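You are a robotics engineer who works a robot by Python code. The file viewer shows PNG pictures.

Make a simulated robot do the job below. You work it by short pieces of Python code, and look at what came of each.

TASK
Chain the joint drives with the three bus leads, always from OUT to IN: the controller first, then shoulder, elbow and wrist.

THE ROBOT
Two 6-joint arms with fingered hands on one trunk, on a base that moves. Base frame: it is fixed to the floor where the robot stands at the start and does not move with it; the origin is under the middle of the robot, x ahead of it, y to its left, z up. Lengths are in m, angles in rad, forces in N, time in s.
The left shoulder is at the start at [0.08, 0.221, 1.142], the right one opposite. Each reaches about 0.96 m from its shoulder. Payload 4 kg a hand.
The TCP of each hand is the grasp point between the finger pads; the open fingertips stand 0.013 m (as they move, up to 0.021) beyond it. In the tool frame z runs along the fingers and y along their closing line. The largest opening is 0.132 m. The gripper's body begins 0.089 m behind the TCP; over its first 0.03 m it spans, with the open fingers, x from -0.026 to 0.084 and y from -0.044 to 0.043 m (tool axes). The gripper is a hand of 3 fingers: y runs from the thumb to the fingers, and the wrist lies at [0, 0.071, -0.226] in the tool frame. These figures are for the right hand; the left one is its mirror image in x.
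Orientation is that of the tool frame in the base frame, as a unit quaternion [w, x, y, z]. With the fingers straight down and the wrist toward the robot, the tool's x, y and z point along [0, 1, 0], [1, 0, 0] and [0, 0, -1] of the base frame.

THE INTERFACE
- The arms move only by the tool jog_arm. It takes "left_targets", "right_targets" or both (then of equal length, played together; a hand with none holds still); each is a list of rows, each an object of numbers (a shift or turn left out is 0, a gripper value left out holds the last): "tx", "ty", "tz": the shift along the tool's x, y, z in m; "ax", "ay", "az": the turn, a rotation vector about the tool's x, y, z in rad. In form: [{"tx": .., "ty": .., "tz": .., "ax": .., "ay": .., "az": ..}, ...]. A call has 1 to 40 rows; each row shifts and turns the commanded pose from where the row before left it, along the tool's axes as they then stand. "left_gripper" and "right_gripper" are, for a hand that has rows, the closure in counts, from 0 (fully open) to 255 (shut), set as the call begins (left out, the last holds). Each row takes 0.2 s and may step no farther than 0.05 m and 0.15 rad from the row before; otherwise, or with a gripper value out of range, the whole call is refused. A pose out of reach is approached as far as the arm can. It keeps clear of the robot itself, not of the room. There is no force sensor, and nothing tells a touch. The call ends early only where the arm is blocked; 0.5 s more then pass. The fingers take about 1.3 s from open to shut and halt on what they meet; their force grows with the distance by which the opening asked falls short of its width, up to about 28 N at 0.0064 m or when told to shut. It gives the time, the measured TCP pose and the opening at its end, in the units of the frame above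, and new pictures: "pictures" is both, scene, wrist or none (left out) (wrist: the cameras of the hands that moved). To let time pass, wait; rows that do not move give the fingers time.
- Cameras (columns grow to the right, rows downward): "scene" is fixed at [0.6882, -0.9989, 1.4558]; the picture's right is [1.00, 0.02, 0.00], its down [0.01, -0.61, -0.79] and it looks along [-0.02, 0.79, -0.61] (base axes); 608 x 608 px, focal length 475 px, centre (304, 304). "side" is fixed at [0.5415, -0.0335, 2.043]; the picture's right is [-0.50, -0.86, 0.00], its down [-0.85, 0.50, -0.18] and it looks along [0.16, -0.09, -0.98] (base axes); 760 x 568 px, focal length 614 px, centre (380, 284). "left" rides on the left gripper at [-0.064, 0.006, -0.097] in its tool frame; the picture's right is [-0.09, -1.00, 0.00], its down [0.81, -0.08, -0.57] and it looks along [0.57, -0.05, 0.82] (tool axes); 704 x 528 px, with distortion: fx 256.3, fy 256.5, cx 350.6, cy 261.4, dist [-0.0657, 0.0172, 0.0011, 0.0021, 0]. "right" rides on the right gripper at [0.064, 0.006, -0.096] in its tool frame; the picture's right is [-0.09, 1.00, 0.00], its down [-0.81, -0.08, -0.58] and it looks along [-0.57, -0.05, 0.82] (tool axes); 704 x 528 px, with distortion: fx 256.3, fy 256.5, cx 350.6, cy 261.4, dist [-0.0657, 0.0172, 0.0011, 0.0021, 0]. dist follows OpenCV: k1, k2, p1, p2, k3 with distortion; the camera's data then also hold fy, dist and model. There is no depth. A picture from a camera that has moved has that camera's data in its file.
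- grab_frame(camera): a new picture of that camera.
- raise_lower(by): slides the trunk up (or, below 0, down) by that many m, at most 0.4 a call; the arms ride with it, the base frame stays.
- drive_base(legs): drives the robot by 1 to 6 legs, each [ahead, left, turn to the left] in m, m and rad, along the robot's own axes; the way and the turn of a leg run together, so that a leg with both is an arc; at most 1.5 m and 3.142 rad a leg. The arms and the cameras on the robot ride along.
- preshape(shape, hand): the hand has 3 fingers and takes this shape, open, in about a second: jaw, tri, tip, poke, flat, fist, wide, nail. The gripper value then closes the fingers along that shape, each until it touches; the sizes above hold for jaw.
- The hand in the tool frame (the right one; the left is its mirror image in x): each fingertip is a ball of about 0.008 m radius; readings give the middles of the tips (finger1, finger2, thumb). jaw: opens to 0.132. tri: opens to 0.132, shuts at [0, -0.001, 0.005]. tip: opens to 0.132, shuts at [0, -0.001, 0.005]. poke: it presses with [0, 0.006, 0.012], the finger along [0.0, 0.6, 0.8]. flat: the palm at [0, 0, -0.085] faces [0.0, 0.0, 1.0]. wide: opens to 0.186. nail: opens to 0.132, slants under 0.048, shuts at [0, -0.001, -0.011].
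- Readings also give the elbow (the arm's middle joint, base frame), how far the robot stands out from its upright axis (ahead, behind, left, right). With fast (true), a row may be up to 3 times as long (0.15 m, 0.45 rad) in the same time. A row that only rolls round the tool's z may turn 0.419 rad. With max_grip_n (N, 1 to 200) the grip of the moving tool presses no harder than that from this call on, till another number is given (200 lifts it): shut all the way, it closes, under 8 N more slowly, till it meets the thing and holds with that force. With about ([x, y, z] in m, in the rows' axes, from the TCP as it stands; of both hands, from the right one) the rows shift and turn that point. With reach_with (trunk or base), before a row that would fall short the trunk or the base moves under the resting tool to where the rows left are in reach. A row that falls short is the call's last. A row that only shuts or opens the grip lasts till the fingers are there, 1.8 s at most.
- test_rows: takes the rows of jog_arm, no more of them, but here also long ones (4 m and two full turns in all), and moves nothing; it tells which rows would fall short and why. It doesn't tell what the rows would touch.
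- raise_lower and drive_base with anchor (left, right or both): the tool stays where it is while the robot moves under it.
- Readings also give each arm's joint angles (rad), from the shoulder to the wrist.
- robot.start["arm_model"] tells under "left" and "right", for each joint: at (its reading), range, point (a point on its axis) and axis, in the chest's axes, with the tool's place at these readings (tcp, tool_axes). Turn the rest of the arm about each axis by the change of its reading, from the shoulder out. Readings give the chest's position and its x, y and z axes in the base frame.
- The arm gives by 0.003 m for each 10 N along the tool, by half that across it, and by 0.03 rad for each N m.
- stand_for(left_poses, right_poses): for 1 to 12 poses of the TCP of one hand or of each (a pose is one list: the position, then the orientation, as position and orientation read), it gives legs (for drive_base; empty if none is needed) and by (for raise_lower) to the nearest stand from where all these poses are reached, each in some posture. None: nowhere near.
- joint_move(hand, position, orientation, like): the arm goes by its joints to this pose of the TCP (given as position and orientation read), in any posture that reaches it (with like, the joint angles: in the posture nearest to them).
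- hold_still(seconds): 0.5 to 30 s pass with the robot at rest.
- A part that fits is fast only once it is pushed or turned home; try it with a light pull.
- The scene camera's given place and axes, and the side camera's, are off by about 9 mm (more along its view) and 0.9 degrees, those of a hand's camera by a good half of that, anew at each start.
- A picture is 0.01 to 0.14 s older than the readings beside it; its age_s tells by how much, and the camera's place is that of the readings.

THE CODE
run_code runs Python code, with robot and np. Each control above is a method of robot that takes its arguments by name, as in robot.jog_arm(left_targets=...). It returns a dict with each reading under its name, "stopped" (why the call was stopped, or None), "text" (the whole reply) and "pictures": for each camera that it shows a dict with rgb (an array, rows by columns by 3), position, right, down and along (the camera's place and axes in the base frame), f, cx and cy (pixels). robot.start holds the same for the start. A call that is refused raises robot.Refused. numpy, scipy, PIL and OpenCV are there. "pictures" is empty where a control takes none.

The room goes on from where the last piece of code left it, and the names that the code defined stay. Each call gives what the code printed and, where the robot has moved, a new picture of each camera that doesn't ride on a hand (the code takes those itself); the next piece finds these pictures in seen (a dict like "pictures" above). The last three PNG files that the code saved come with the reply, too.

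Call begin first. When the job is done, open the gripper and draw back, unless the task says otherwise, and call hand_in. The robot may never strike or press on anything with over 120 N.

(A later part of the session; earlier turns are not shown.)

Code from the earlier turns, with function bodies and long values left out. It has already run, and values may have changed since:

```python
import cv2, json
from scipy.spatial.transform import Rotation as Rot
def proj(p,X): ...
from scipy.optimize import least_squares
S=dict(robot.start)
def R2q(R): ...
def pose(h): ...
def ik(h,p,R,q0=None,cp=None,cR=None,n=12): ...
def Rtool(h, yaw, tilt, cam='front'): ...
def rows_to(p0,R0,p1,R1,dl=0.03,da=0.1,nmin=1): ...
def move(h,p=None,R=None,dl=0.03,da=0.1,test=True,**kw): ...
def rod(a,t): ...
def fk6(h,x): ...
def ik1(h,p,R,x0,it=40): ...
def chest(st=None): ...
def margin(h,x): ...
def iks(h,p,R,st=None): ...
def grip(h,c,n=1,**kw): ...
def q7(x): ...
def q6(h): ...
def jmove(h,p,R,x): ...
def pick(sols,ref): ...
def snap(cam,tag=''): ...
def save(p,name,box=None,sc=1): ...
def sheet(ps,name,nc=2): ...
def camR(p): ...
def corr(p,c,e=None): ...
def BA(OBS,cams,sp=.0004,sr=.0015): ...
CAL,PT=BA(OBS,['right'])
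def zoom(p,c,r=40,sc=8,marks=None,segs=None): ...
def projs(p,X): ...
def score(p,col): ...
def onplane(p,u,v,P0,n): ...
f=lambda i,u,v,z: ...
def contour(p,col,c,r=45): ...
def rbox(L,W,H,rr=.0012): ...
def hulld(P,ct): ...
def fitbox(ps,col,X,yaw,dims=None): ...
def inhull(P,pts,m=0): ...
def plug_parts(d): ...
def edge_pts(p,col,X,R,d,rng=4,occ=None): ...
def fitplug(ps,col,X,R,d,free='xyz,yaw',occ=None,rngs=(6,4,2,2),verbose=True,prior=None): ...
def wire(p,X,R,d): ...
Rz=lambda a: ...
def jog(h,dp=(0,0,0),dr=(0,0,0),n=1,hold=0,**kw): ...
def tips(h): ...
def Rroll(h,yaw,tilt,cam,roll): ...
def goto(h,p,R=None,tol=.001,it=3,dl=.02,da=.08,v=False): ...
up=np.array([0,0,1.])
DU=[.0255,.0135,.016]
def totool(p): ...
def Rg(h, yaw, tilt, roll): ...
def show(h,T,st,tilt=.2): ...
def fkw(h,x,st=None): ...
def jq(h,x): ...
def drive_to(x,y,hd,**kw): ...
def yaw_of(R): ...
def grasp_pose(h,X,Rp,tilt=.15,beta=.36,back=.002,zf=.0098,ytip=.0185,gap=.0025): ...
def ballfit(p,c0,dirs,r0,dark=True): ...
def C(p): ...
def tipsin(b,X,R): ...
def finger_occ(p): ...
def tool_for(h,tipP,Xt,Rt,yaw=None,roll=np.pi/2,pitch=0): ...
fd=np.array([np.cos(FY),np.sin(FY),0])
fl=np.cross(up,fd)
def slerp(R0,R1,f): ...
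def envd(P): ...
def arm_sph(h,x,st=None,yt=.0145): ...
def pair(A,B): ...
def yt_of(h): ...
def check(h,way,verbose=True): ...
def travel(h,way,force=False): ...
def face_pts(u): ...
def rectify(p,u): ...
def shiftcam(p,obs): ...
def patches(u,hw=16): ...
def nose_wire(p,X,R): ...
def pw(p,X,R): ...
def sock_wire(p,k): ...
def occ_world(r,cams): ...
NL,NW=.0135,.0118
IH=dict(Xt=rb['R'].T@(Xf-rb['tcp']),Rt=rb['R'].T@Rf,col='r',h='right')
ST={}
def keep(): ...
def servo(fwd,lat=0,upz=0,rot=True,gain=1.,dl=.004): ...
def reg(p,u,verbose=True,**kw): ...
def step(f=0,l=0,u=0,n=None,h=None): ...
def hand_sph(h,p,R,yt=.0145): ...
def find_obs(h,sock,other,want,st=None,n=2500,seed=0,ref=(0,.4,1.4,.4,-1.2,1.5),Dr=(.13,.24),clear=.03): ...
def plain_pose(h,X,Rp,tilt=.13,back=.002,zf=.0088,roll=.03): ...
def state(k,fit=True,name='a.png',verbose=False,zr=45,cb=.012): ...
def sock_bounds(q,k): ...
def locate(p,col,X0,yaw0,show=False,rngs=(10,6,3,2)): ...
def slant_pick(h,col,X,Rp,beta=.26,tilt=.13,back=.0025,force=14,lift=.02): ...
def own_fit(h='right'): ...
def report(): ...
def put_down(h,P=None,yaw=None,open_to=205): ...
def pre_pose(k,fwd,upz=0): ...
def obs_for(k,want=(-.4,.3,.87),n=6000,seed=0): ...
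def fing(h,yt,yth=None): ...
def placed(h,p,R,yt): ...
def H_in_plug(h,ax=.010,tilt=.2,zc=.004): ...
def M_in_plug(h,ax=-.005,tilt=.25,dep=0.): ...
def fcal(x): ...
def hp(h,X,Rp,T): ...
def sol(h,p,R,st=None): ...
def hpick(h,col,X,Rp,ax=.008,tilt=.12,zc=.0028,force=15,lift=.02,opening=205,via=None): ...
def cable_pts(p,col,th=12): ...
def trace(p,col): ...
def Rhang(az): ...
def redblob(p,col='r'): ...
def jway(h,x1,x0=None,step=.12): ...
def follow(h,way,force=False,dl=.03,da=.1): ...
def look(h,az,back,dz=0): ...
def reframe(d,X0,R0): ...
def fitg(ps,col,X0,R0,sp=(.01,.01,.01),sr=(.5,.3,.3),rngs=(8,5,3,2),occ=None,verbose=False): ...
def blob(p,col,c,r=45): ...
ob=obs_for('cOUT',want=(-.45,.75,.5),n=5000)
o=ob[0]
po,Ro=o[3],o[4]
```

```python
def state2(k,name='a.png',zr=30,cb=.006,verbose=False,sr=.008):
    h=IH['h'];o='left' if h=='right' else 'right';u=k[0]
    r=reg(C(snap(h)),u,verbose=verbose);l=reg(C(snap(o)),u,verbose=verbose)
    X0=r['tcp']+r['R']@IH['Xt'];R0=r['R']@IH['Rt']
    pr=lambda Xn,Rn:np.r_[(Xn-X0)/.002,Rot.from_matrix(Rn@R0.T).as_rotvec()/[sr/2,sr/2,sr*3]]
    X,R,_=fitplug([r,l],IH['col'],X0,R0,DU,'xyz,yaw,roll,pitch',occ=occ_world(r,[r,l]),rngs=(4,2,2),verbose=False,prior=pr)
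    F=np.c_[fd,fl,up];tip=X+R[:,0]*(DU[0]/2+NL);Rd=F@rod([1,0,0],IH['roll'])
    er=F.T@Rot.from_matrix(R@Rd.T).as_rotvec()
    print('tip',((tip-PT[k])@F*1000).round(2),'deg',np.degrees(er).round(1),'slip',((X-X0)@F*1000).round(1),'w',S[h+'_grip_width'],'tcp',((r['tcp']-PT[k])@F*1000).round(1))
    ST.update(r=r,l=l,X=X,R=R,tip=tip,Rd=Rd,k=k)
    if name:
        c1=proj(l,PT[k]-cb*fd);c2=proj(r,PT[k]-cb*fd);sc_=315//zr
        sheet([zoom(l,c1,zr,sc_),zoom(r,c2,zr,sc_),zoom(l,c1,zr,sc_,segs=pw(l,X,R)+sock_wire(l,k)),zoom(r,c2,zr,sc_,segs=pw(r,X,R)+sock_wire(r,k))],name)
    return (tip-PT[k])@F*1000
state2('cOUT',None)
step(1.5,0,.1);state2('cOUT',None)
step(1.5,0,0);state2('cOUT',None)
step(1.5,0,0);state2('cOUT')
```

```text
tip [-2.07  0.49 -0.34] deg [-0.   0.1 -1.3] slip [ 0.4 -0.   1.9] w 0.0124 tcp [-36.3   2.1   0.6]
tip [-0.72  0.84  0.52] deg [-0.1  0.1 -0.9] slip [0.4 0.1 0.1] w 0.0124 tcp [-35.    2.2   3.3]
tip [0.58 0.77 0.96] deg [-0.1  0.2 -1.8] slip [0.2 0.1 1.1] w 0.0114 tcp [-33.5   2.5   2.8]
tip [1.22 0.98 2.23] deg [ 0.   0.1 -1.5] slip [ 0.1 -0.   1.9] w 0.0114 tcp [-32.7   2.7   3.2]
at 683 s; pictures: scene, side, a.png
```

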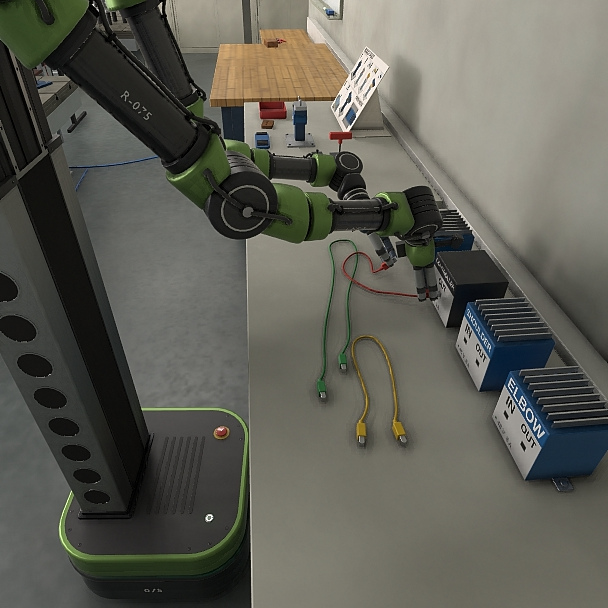

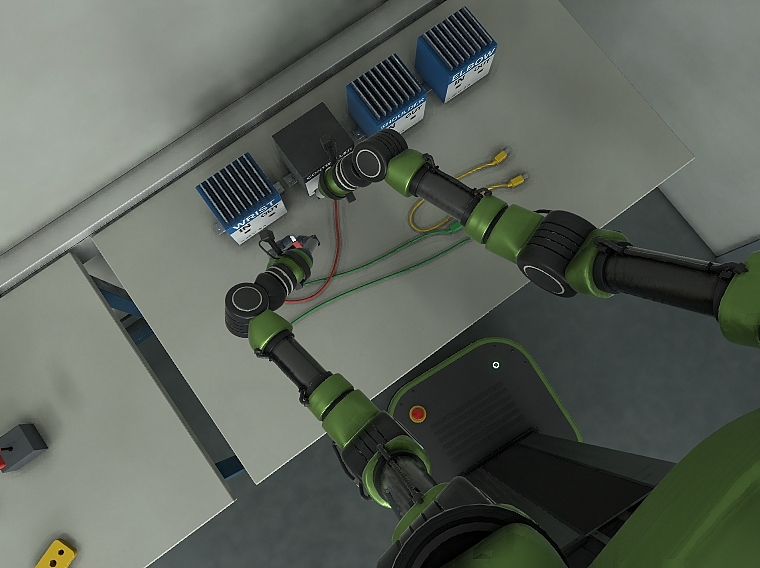

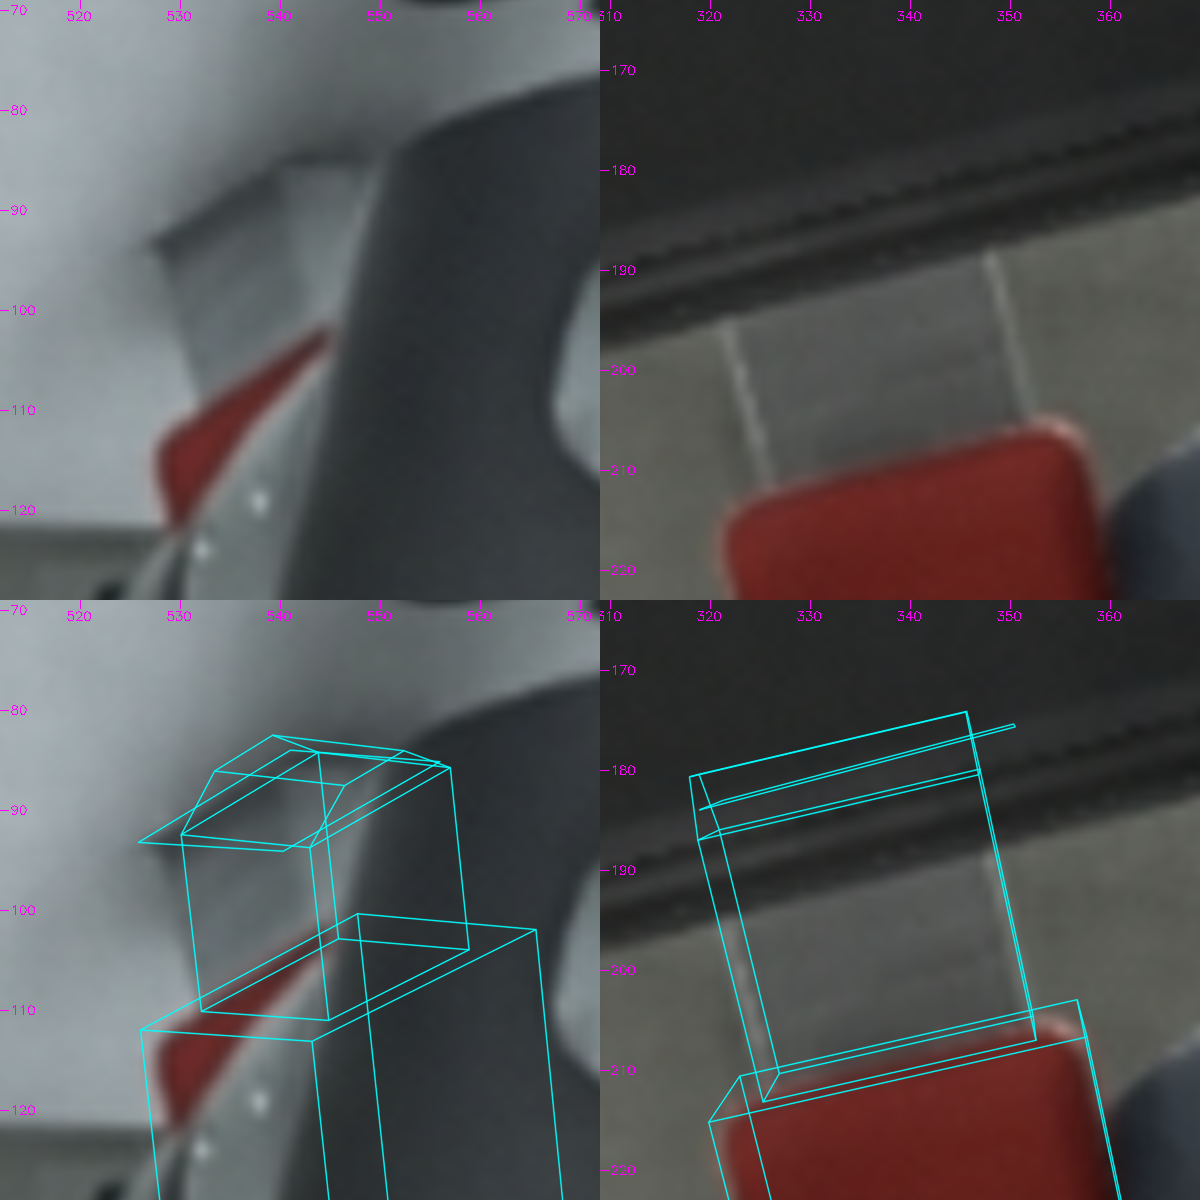

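```python
_u=np.random.RandomState(0).randn(120,3);_u/=np.linalg.norm(_u,axis=1)[:,None]
def occ_hand(cam,r,X,grow=.0008):
    # hulls of the finger segments of hand r that lie between camera cam and the plug at X
    h=r['cam'];T=np.array(r['tips']);out=[]
    dpl=np.linalg.norm(X-cam['position'])
    for i,t in enumerate(T):
        if i==2: d=-t[1]-.018;pts=[(t[1],t[2]),(-.029-.75*d,-.014),(-.047-.3*d,-.0425),(-.035,-.093)];rs=[.008,.0095,.014,.012]
        else: d=t[1]-.0168;pts=[(t[1],t[2]),(.0315+.75*d,-.012),(.0425+.3*d,-.045),(.035,-.1)];rs=[.008,.0098,.014,.012]
        W=[np.array([t[0],*q])@r['R'].T+r['tcp'] for q in pts]
        for j in range(3):
            if min(np.linalg.norm(W[j]-cam['position']),np.linalg.norm(W[j+1]-cam['position']))<dpl+.003:
                out.append(projs(cam,np.vstack([W[j]+_u*(rs[j]+grow),W[j+1]+_u*(rs[j+1]+grow)])))
    return out
def state2(k,name='a.png',zr=30,cb=.006,verbose=False,sr=.03):
    h=IH['h'];o='left' if h=='right' else 'right';u=k[0];col=IH['col']
    r0=C(snap(h));r=reg(r0,u,verbose=verbose);l=reg(C(snap(o)),u,verbose=verbose)
    X0=r['tcp']+r['R']@IH['Xt'];R0=r['R']@IH['Rt'];X,R=X0,R0;dc=np.zeros(3);x=np.zeros(9);B0=rbox(*DU)
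    def un(x): return X0+x[:3]+x[6:],R0@cv2.Rodrigues(x[3:6])[0],dict(r,position=r['position']+x[6:])
    oc=[occ_world(r,[r])[0],occ_hand(l,r,X0)]
    for rng in(4,2,2):
        X,R,rr=un(x);E=[edge_pts(c_,col,X,R,DU,rng,o_) for c_,o_ in zip((rr,l),oc)]
        def f(x):
            X,R,rr=un(x);B=B0@R.T+X
            return np.concatenate([hulld(projs(c_,B),e)*w_ for c_,e,w_ in zip((rr,l),E,(.7,1.)) if len(e)]+[x[:3]/.001*.5,x[3:6]/[.01,.03,sr]*.5,x[6:]/.0007*.5])
        x=least_squares(f,x,loss='cauchy',f_scale=max(.5,rng/4),x_scale=[.001]*3+[.05]*3+[.001]*3).x
    X,R,rr=un(x);rr['tcp']=r['tcp']+x[6:];r=rr
    F=np.c_[fd,fl,up];tip=X+R[:,0]*(DU[0]/2+NL);Rd=F@rod([1,0,0],IH['roll'])
    er=F.T@Rot.from_matrix(R@Rd.T).as_rotvec();fr=X+R[:,0]*DU[0]/2
    print('tip',((tip-PT[k])@F*1000).round(2),'shoulder',((fr-PT[k])@F*1000).round(2),'deg',np.degrees(er).round(1),'slip',(x[:3]@F*1000).round(1),'w',S[h+'_grip_width'],'tcp',((r0['tcp']-PT[k])@F*1000).round(1),'n',[len(e) for e in E])
    ST.update(r=r,l=l,X=X,R=R,tip=tip,Rd=Rd,k=k,fr=(fr-PT[k])@F*1000)
    if name:
        c1=proj(l,PT[k]-cb*fd);c2=proj(r,PT[k]-2*cb*fd);sc_=315//zr
        sheet([zoom(l,c1,zr,sc_),zoom(r,c2,zr,sc_),zoom(l,c1,zr,sc_,segs=pw(l,X,R)+sock_wire(l,k),marks=list(E[1][::3])),zoom(r,c2,zr,sc_,segs=pw(r,X,R)+sock_wire(r,k))],name)
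    return (tip-PT[k])@F*1000
state2('cOUT',None)
step(0,0,-1.5);state2('cOUT',None)
step(1.5,0,-.3);state2('cOUT')
```

```text
tip [0.78 0.88 1.17] shoulder [-12.68   1.2    2.08] deg [ 0.1  3.9 -1.4] slip [-0.4  0.   1.9] w 0.0114 tcp [-32.6   1.6   5. ] n [46, 6]
tip [0.99 0.62 0.63] shoulder [-12.47   0.95   1.55] deg [-0.   3.9 -1.4] slip [-0.5  0.   1.8] w 0.0114 tcp [-32.1   1.3   5. ] n [46, 7]
tip [1.58 0.19 0.03] shoulder [-11.91   0.45   0.26] deg [ 0.1  1.  -1.1] slip [-0.8 -0.2  1.7] w 0.0115 tcp [-31.4   0.8   3.4] n [47, 0]
at 686 s; pictures: scene, side, a.png
```

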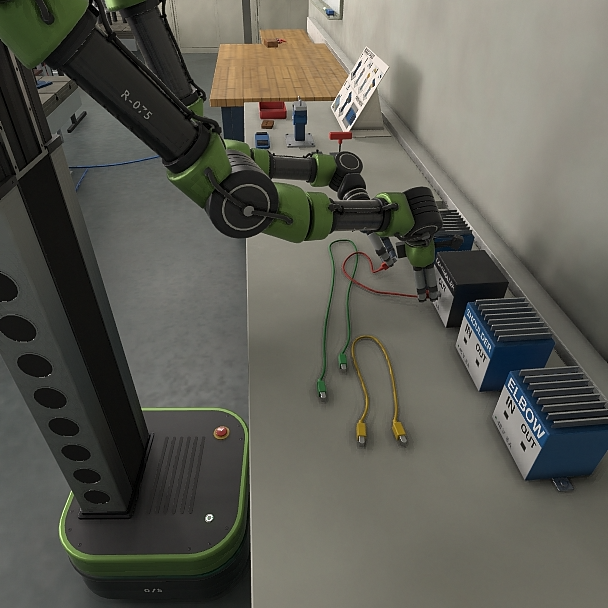

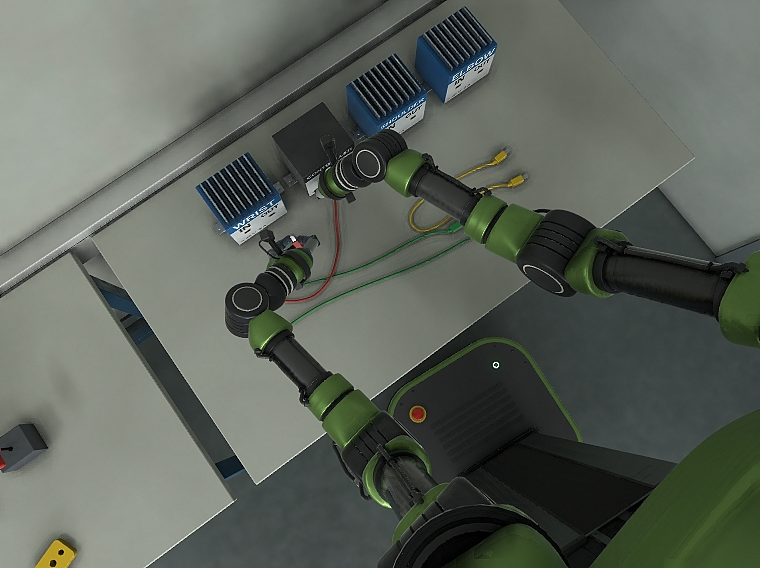

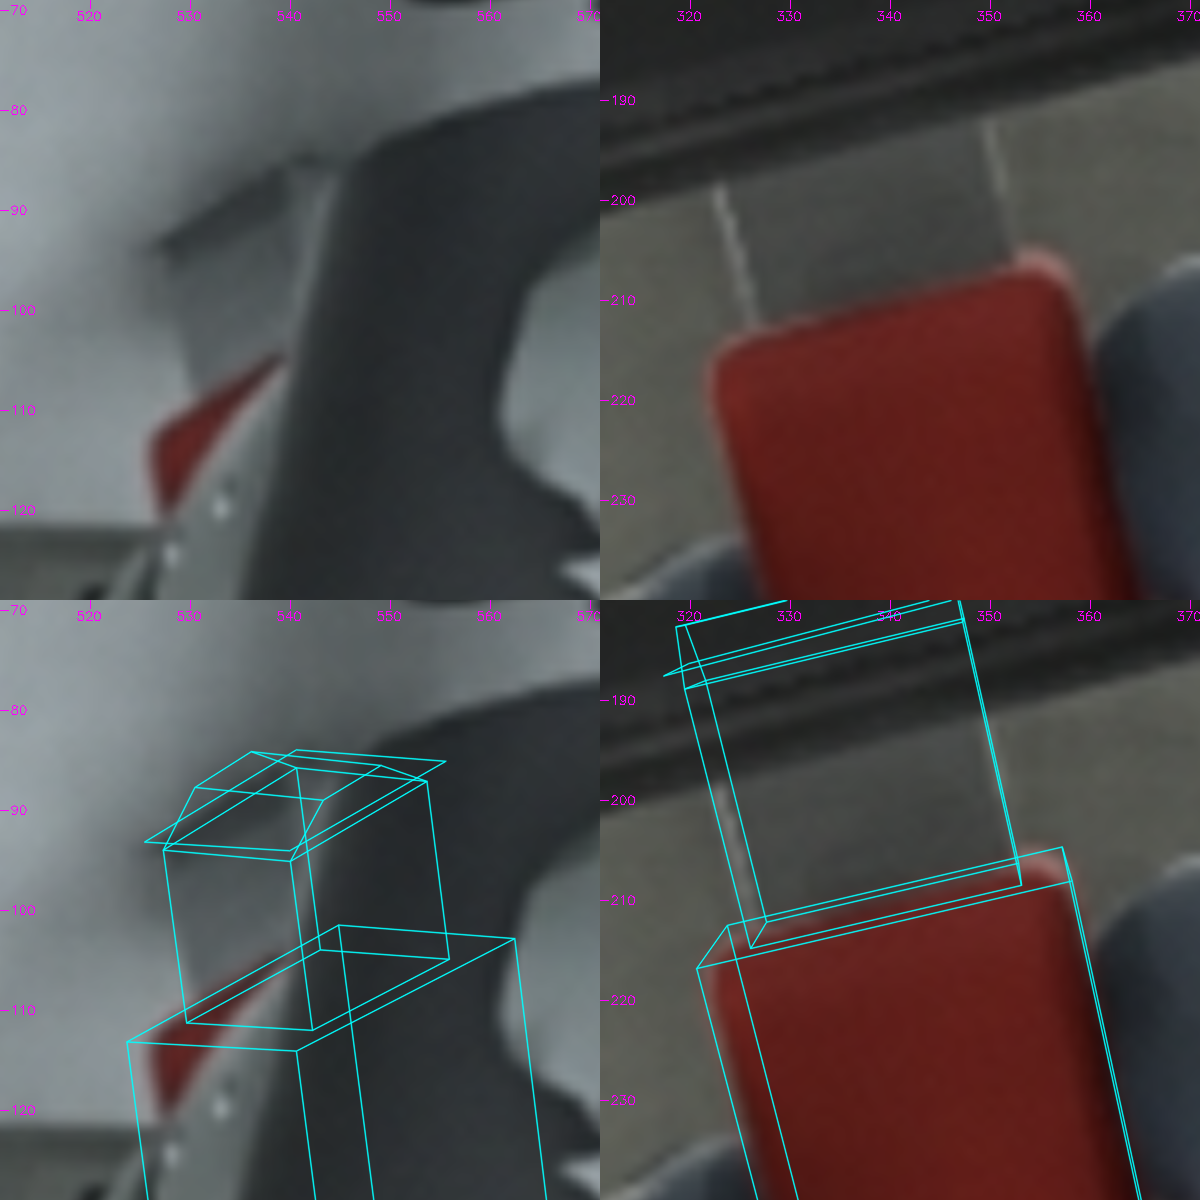

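```python
def corner(k,l=None,show=False):
    # forward and vertical place of the plug's shoulder from the observer's view of its front lower corner (lateral taken as 0)
    h=IH['h'];o='left' if h=='right' else 'right';l=l or reg(C(snap(o)),k[0],verbose=False)
    Rd=np.c_[fd,fl,up]@rod([1,0,0],IH['roll']);sd=np.sign((l['position']-PT[k])@fl);x=np.array(ST.get('cx',[ST['fr'][0],0.]))*.001;B0=rbox(*DU)@Rd.T
    Xo=lambda x:PT[k]+(x[0]-DU[0]/2)*fd+x[1]*up
    for rng in(5,3,2,2):
        X=Xo(x);E=edge_pts(l,IH['col'],X,Rd,DU,rng);cn=proj(l,X+DU[0]/2*fd+sd*.008*fl-.00675*up)
        ef=proj(l,X+DU[0]/2*fd-sd*.001*fl-.00675*up);eb=proj(l,X+(DU[0]/2-.0042)*fd+sd*.008*fl-.00675*up)
        def near(a,b):
            d=b-a;t=((E-a)@d)/(d@d);return (t<1)&(t>-.3)&(np.abs(np.cross(d,E-a))/np.linalg.norm(d)<rng+2)
        E=E[near(cn,ef)|near(cn,eb)]
        x=least_squares(lambda x:hulld(projs(l,B0+Xo(x)),E),x,loss='cauchy',f_scale=.7,x_scale=.001).x
    ST['cx']=x*1000;print('depth %.2f up %.2f n %d'%(x[0]*1000+NL*1000,x[1]*1000,len(E)),'tcp',((pose(h)[0]-PT[k])@np.c_[fd,fl,up]*1000).round(1),S[h+'_grip_width'])
    if show: return zoom(l,proj(l,PT[k]-.006*fd),30,10,marks=list(E[::2]),segs=pw(l,Xo(x),Rd)+sock_wire(l,k))
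    return zoom(l,proj(l,PT[k]-.006*fd),25,7)
ims=[corner('cOUT')]
for d in[(0,-.8,0),(0,-.7,0),(0,.7,-.8),(0,.8,0)]:
    step(*d);ims.append(corner('cOUT'))
sheet(ims,'a.png',3);sheet([corner('cOUT',show=True)],'b.png',1)
```

```text
depth 1.97 up 0.52 n 13 tcp [-31.5   1.2   3.4] 0.0115
depth 2.07 up 0.98 n 14 tcp [-31.3   0.6   3.9] 0.0115
depth 1.96 up 0.93 n 14 tcp [-31.3   0.6   3.9] 0.0115
depth 2.35 up 0.41 n 13 tcp [-31.    0.8   2.9] 0.0121
depth 2.59 up 0.45 n 13 tcp [-31.6   1.6   3.2] 0.0121
depth 2.60 up 0.46 n 13 tcp [-31.6   1.6   3.2] 0.0121
at 689 s; pictures: scene, side, a.png, b.png
```

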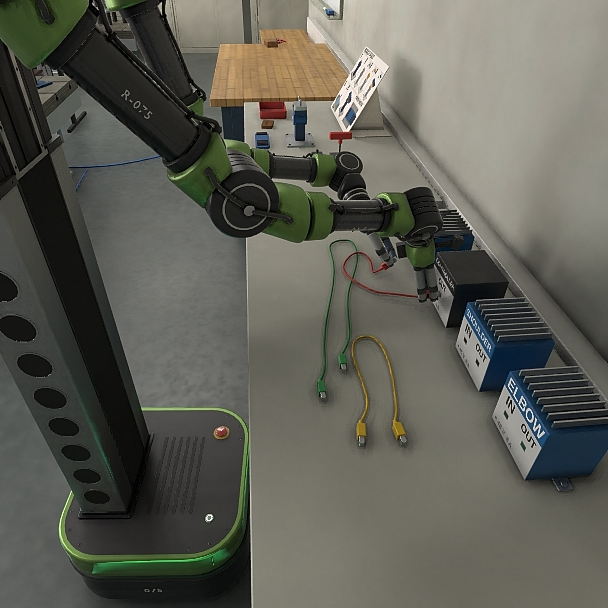

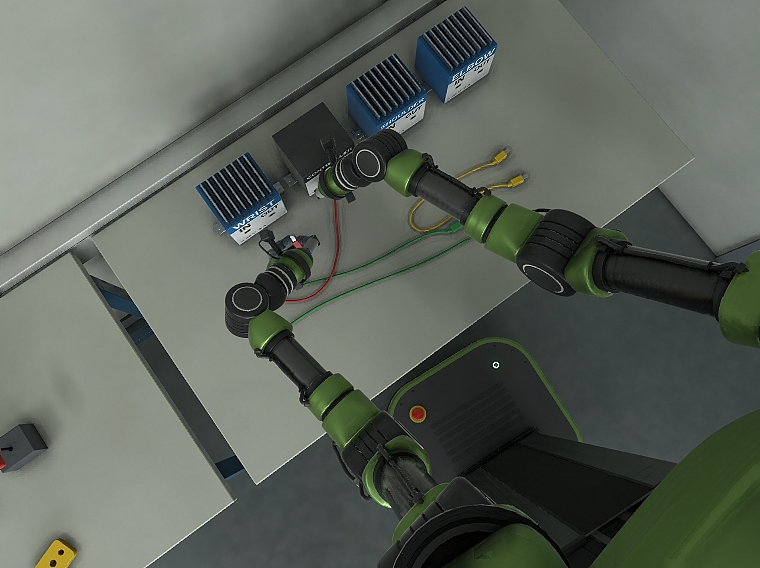

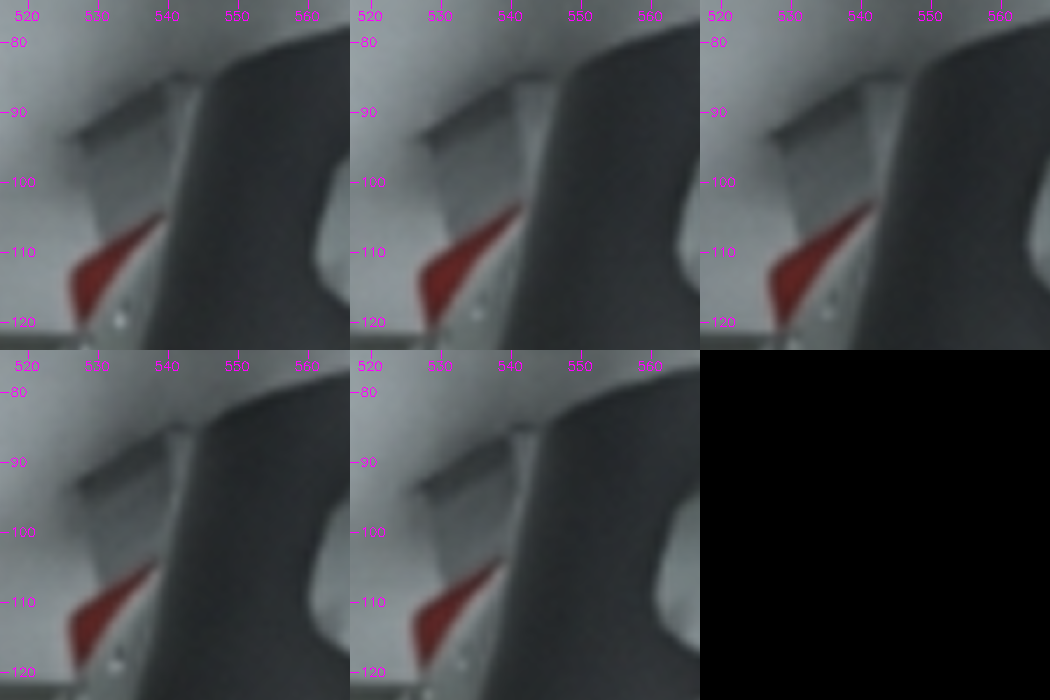

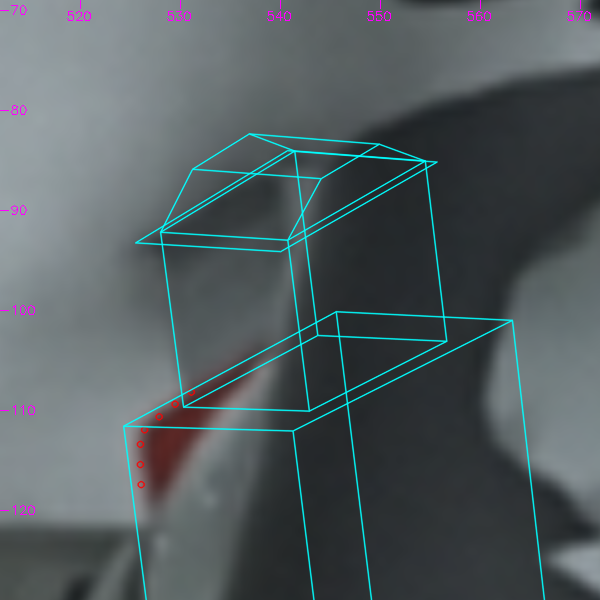

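```python
ims=[]
for d in[(1.5,0,-.5),(1.5,0,-.2),(1.5,0,-.2)]:
    step(*d);ims.append(corner('cOUT'))
sheet(ims,'a.png',3);a=snap('right');sheet([zoom(a,(345,230),60,5)],'b.png',1)
```

```text
depth 3.84 up -0.18 n 12 tcp [-28.8   2.3   2.3] 0.0122
depth 5.90 up -0.22 n 13 tcp [-27.7   1.5   2.2] 0.0122
depth 6.15 up -0.33 n 12 tcp [-27.5   1.5   2. ] 0.0122
at 693 s; pictures: scene, side, a.png, b.png
```

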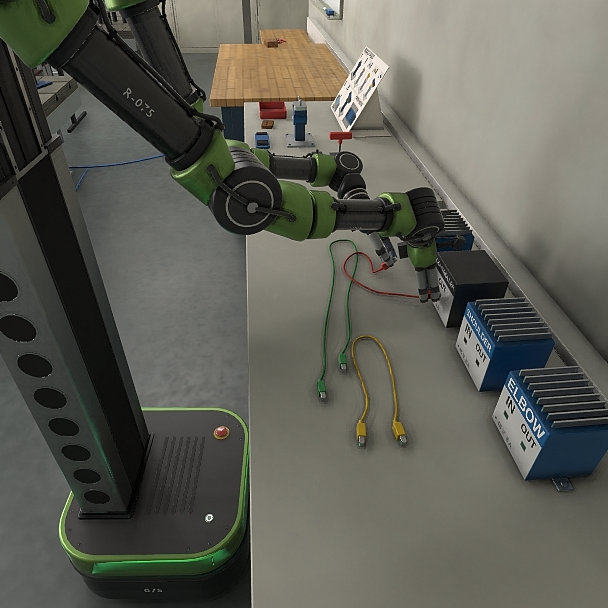

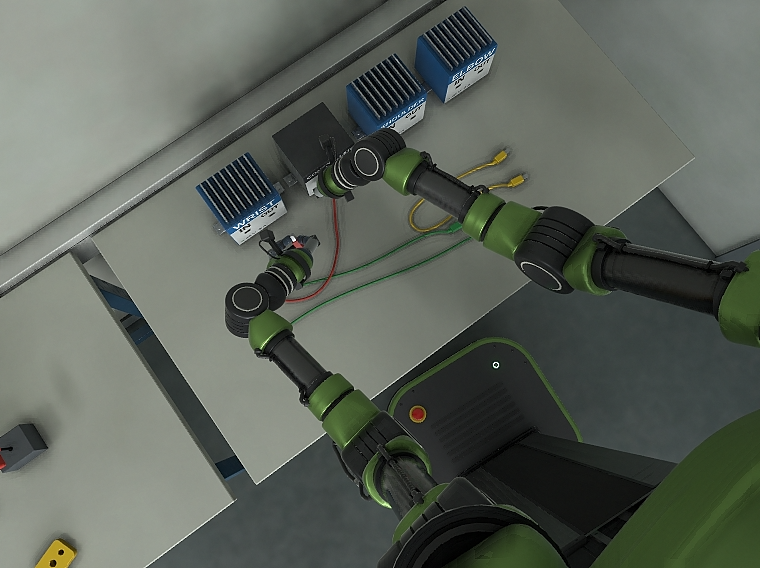

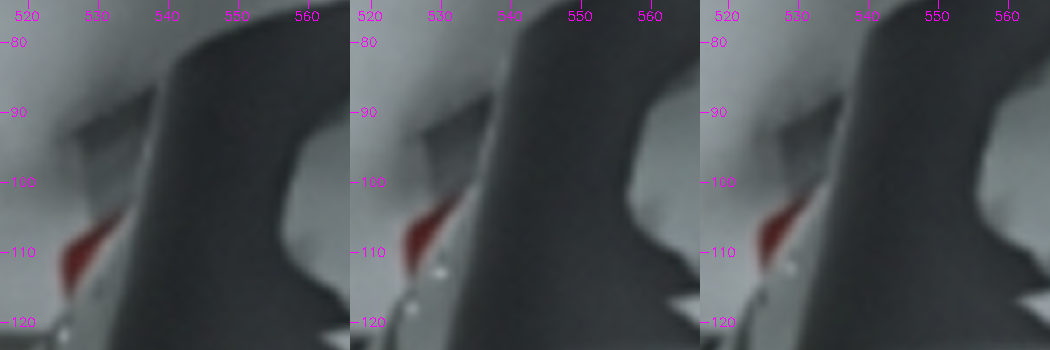

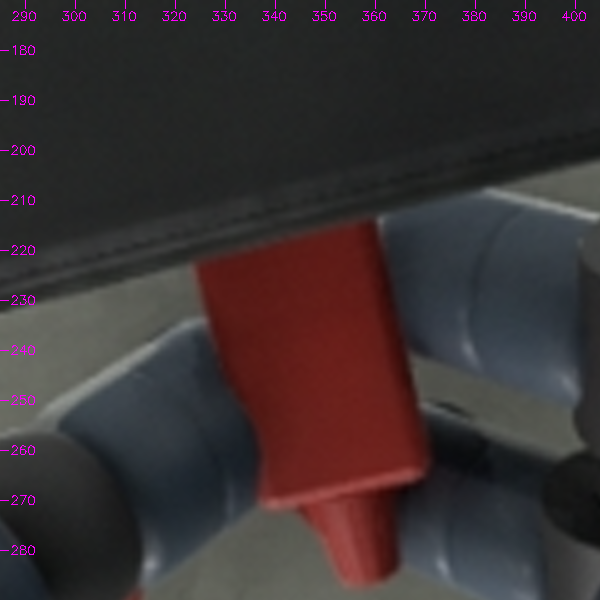

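```python
ims=[]
for d in[(1.5,0,0),(1.5,0,0),(1.5,0,0),(1.5,0,0)]:
    step(*d);ST['cx']=ST['cx']+[1,0];ims.append(corner('cOUT'))
sheet(ims,'a.png',4);a=snap('right');sheet([zoom(a,(345,230),60,5)],'b.png',1)
```

```text
depth 6.75 up -0.47 n 12 tcp [-27.    1.8   1.7] 0.0122
depth 7.35 up -0.51 n 12 tcp [-26.1   2.7   2.6] 0.0122
depth 8.37 up -0.75 n 8 tcp [-26.3   1.9   1.5] 0.0123
depth 9.07 up -0.70 n 7 tcp [-25.9   2.3   0.6] 0.0123
at 697 s; pictures: scene, side, a.png, b.png
```

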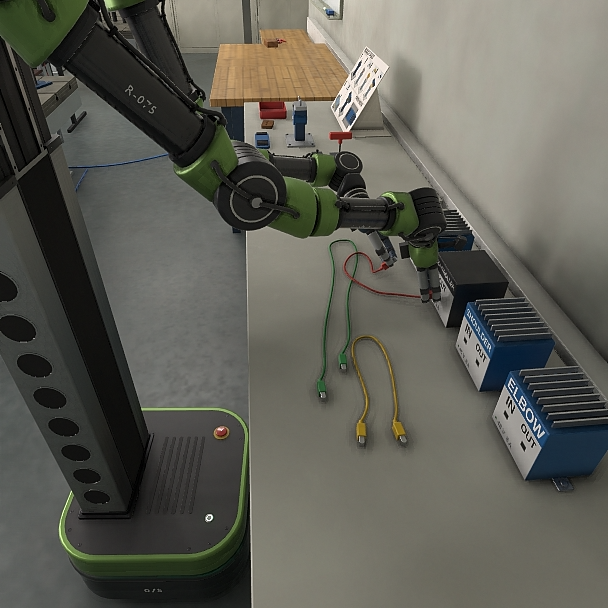

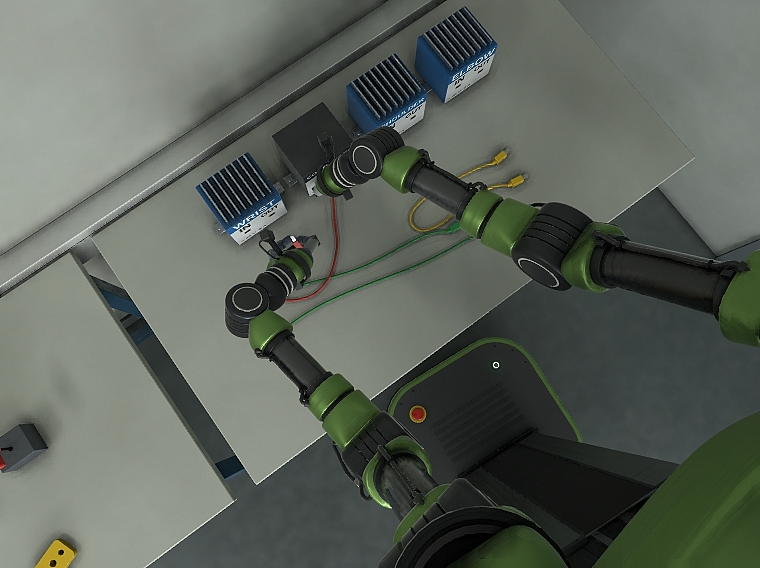

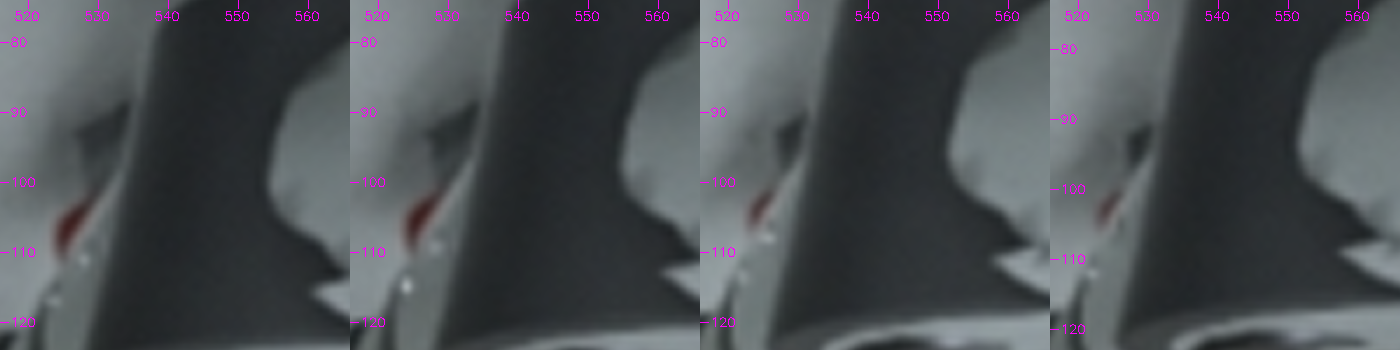

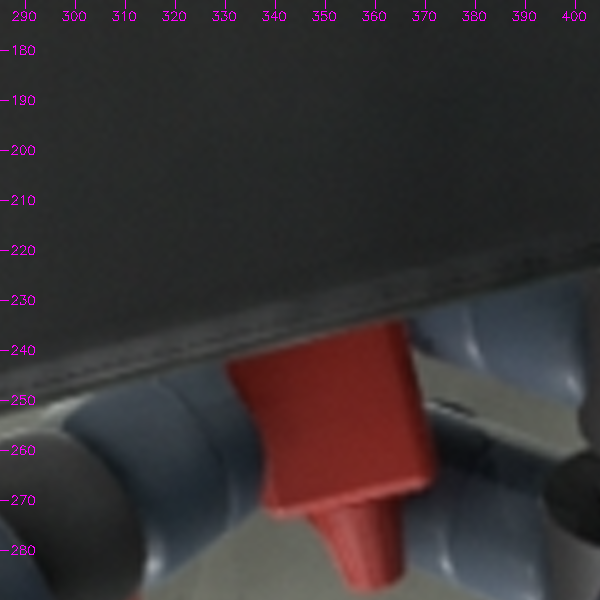

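```python
F3=np.c_[fd,fl,up]
def handerr(k):
    h=IH['h'];p,R=pose(h);Rd=F3@rod([1,0,0],IH['roll']);tip=p+R@(IH['Xt']+IH['Rt'][:,0]*(DU[0]/2+NL))
    return ((tip-PT[k])@F3*1000).round(1),np.degrees(F3.T@Rot.from_matrix(R@IH['Rt']@Rd.T).as_rotvec()).round(1)
print(handerr('cOUT'))
ims=[];im2=[]
for d in[(2,0,.5),(2,0,.3),(2,0,0)]:
    step(*d);print(handerr('cOUT'),S['right_grip_width']);l=reg(C(snap('left')),'c',verbose=False);ims.append(zoom(l,proj(l,PT['cOUT']-.006*fd),25,7));im2.append(zoom(snap('right'),(345,260),35,5))
sheet(ims+im2,'a.png',3)
```

```text
(array([ 8. ,  1.4, -2.4]), array([-0. ,  0.3,  0.2]))
(array([ 9.4,  1.3, -2.2]), array([-0. ,  0.3,  0.5])) 0.0124
(array([12.7, -0.1, -2.1]), array([-0. ,  0.2,  0.2])) 0.0124
(array([13.1, -0.2, -2.6]), array([-0. ,  0.3,  0.2])) 0.0122
at 700 s; pictures: scene, side, a.png
```

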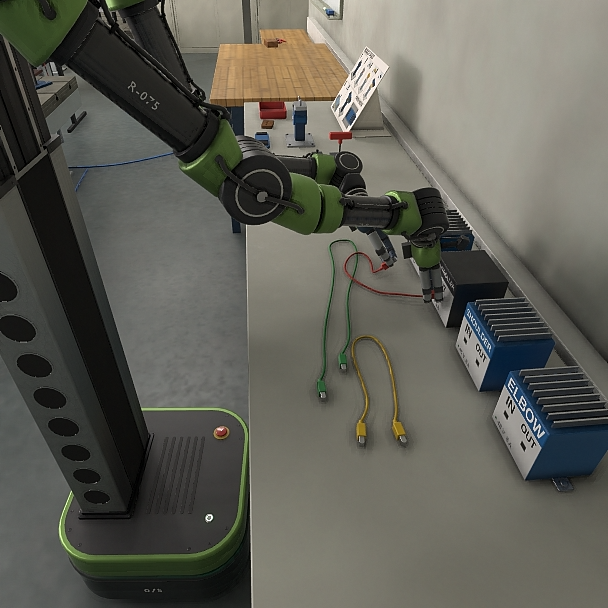

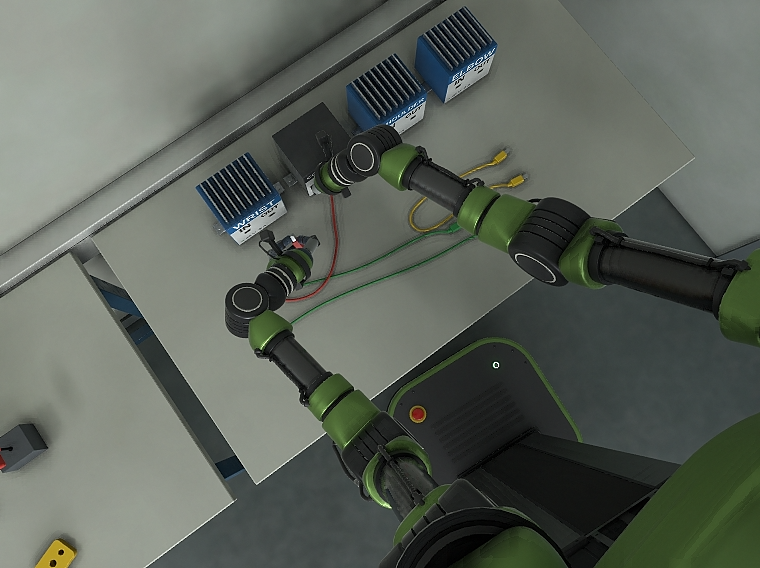

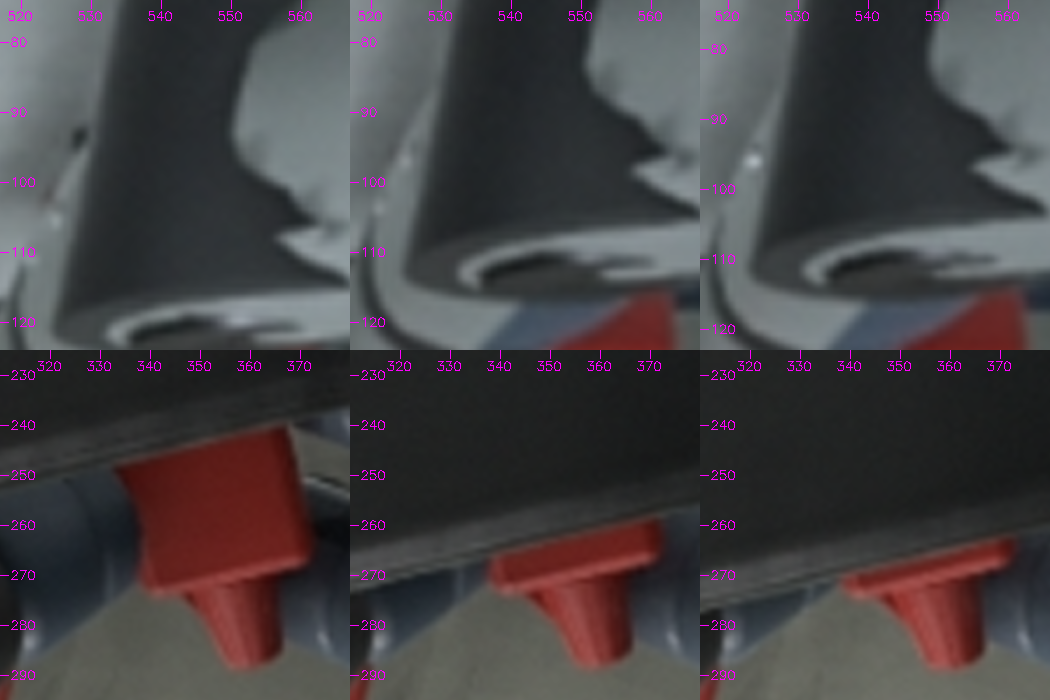

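```python
ims=[];im2=[]
for d in[(-1.5,0,0)]*3:
    step(*d);print(handerr('cOUT'),S['right_grip_width']);l=reg(C(snap('left')),'c',verbose=False);ims.append(zoom(l,proj(l,PT['cOUT']-.015*fd),44,4,segs=pw(l,PT['cOUT']-DU[0]/2*fd,ST['Rd']))[:350,:350]);im2.append(zoom(snap('right'),(345,260),35,5))
sheet(ims+im2,'a.png',3)
```

```text
(array([13.1, -0.2, -2.5]), array([-0. ,  0.3,  0.3])) 0.0122
(array([12.8, -0.2, -1.9]), array([-0. ,  0.2,  0.4])) 0.0125
(array([12.6, -0.2, -1.9]), array([-0. ,  0.3,  0.3])) 0.0125
at 704 s; pictures: scene, side, a.png
```

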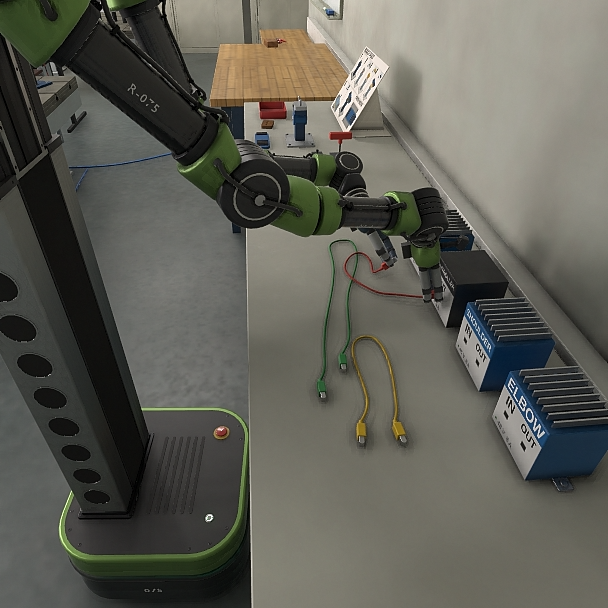

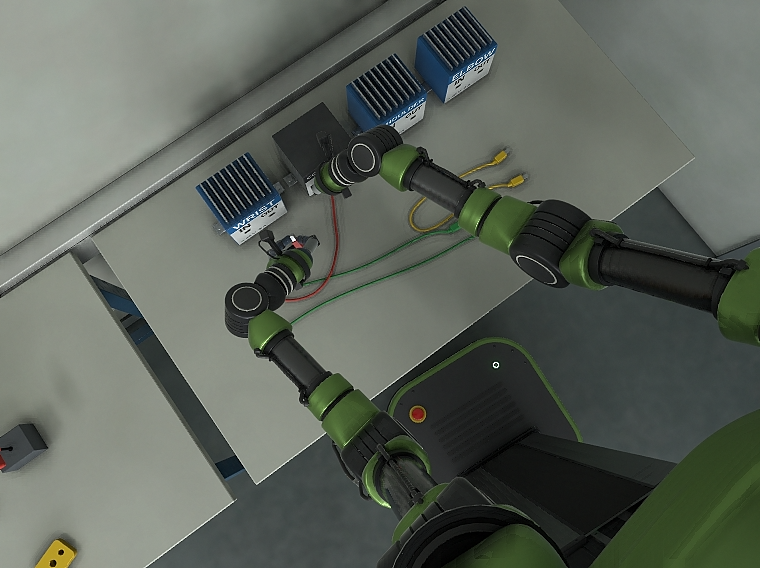

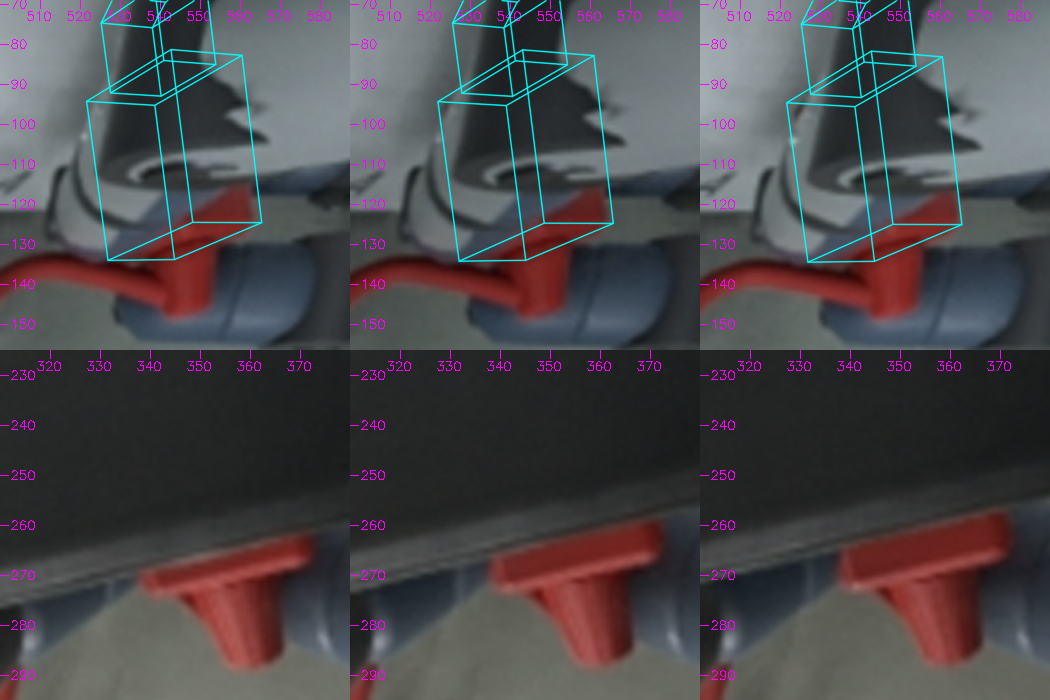

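```python
ims=[];im2=[]
for d in[(-3,0,0),(-2.5,0,0),(2.5,0,0)]:
    step(*d);print(handerr('cOUT'),S['right_grip_width']);l=reg(C(snap('left')),'c',verbose=False);ims.append(zoom(l,proj(l,PT['cOUT']-.015*fd),44,4,segs=pw(l,PT['cOUT']-DU[0]/2*fd,ST['Rd']))[:350,:350]);im2.append(zoom(snap('right'),(345,260),35,5))
sheet(ims+im2,'a.png',3)
```

```text
(array([13.1,  1.5, -1.1]), array([0. , 0. , 0.5])) 0.0116
(array([12.5,  1.2, -0.6]), array([ 0.1, -0.1,  0.3])) 0.0116
(array([13.1,  1.3, -1. ]), array([-0.1,  0. ,  0.5])) 0.0116
at 708 s; pictures: scene, side, a.png
```

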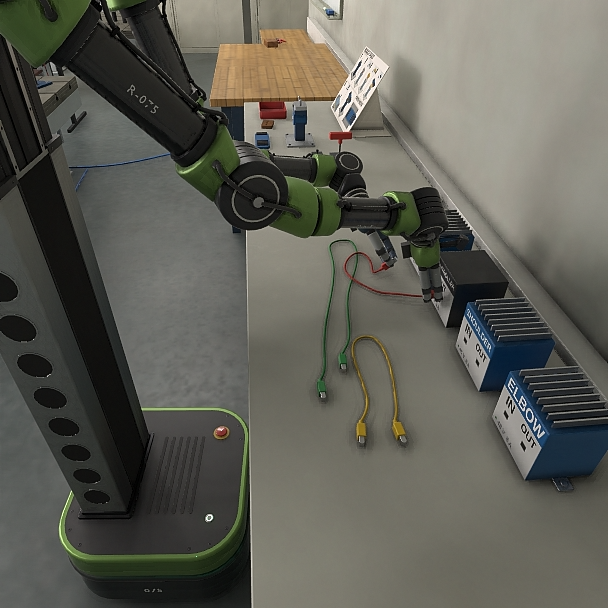

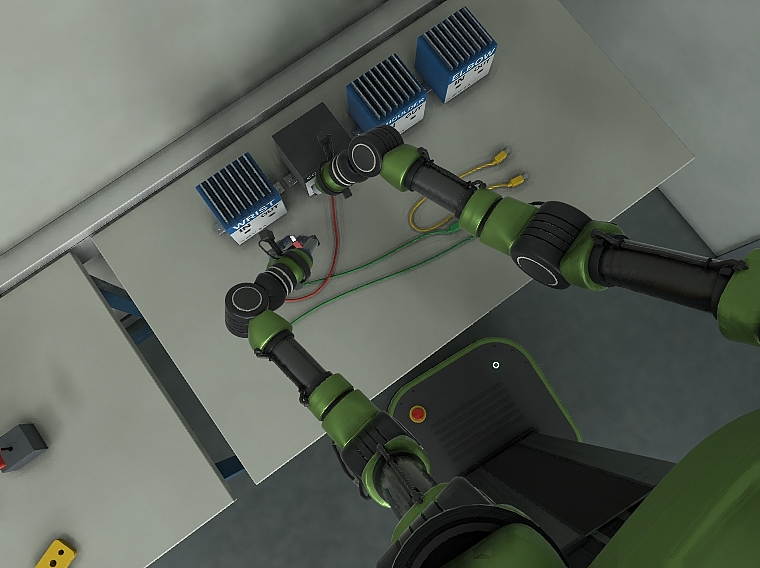

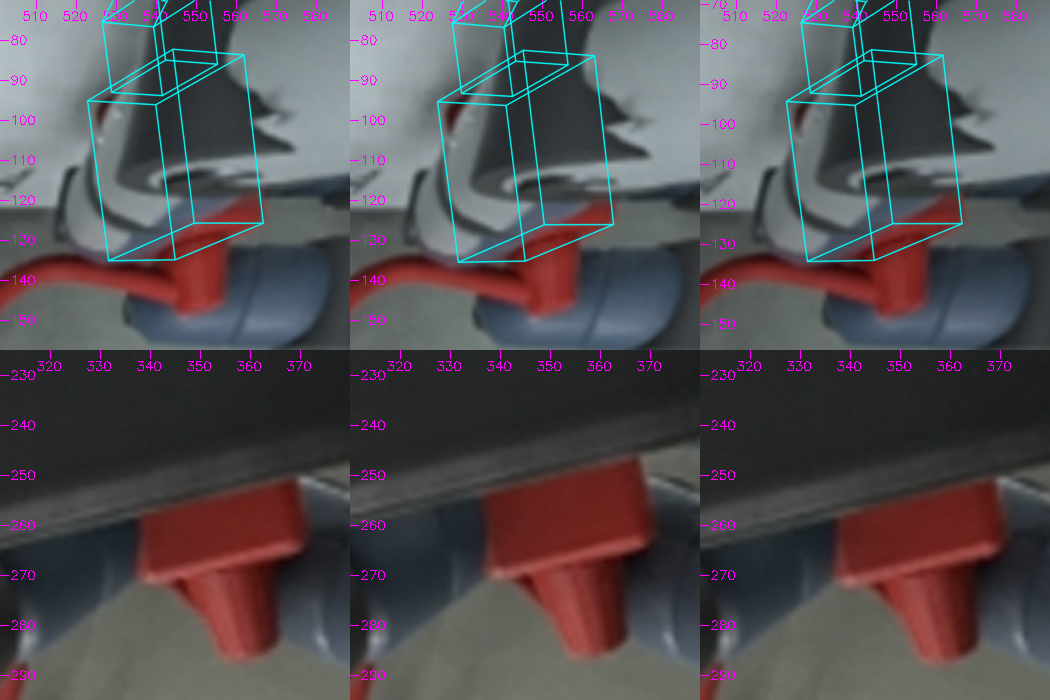

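```python
def release(h,k,opening=200):
    grip(h,opening,max_grip_n=200);R=pose(h)[1]
    jog(h,-.03*R[:,2]-.003*fd,n=4);jog(h,-.03*R[:,2]-.03*fd,n=3,hold=2)
def seat(k,col,cams=('left','right'),name='a.png',roll=np.pi/2):
    Rd=F3@rod([1,0,0],roll);X0=PT[k]-DU[0]/2*fd;vs=[reg(C(snap(c_)),k[0],verbose=False) for c_ in cams]
    X,R=fitg(vs,col,X0,Rd,sp=(.004,.001,.001),sr=(.03,.03,.03),rngs=(4,2,2));print(k,'shoulder gap/left/up',((X+R[:,0]*DU[0]/2-PT[k])@F3*1000).round(2),np.degrees(Rot.from_matrix(R@Rd.T).as_rotvec()@F3).round(1))
    ims=[zoom(v,proj(v,X0),45,6) for v in vs]+[zoom(v,proj(v,X0),45,6,segs=pw(v,X0,Rd)) for v in vs]
    if name: sheet(ims,name,len(cams))
    return vs
release('right','cOUT');vs=seat('cOUT','r');sheet(vs,'b.png')
```

```text
cOUT shoulder gap/left/up [-0.71  0.25  0.31] [-1.2  1.3  0.5]
at 712 s; pictures: scene, side, a.png, b.png
```

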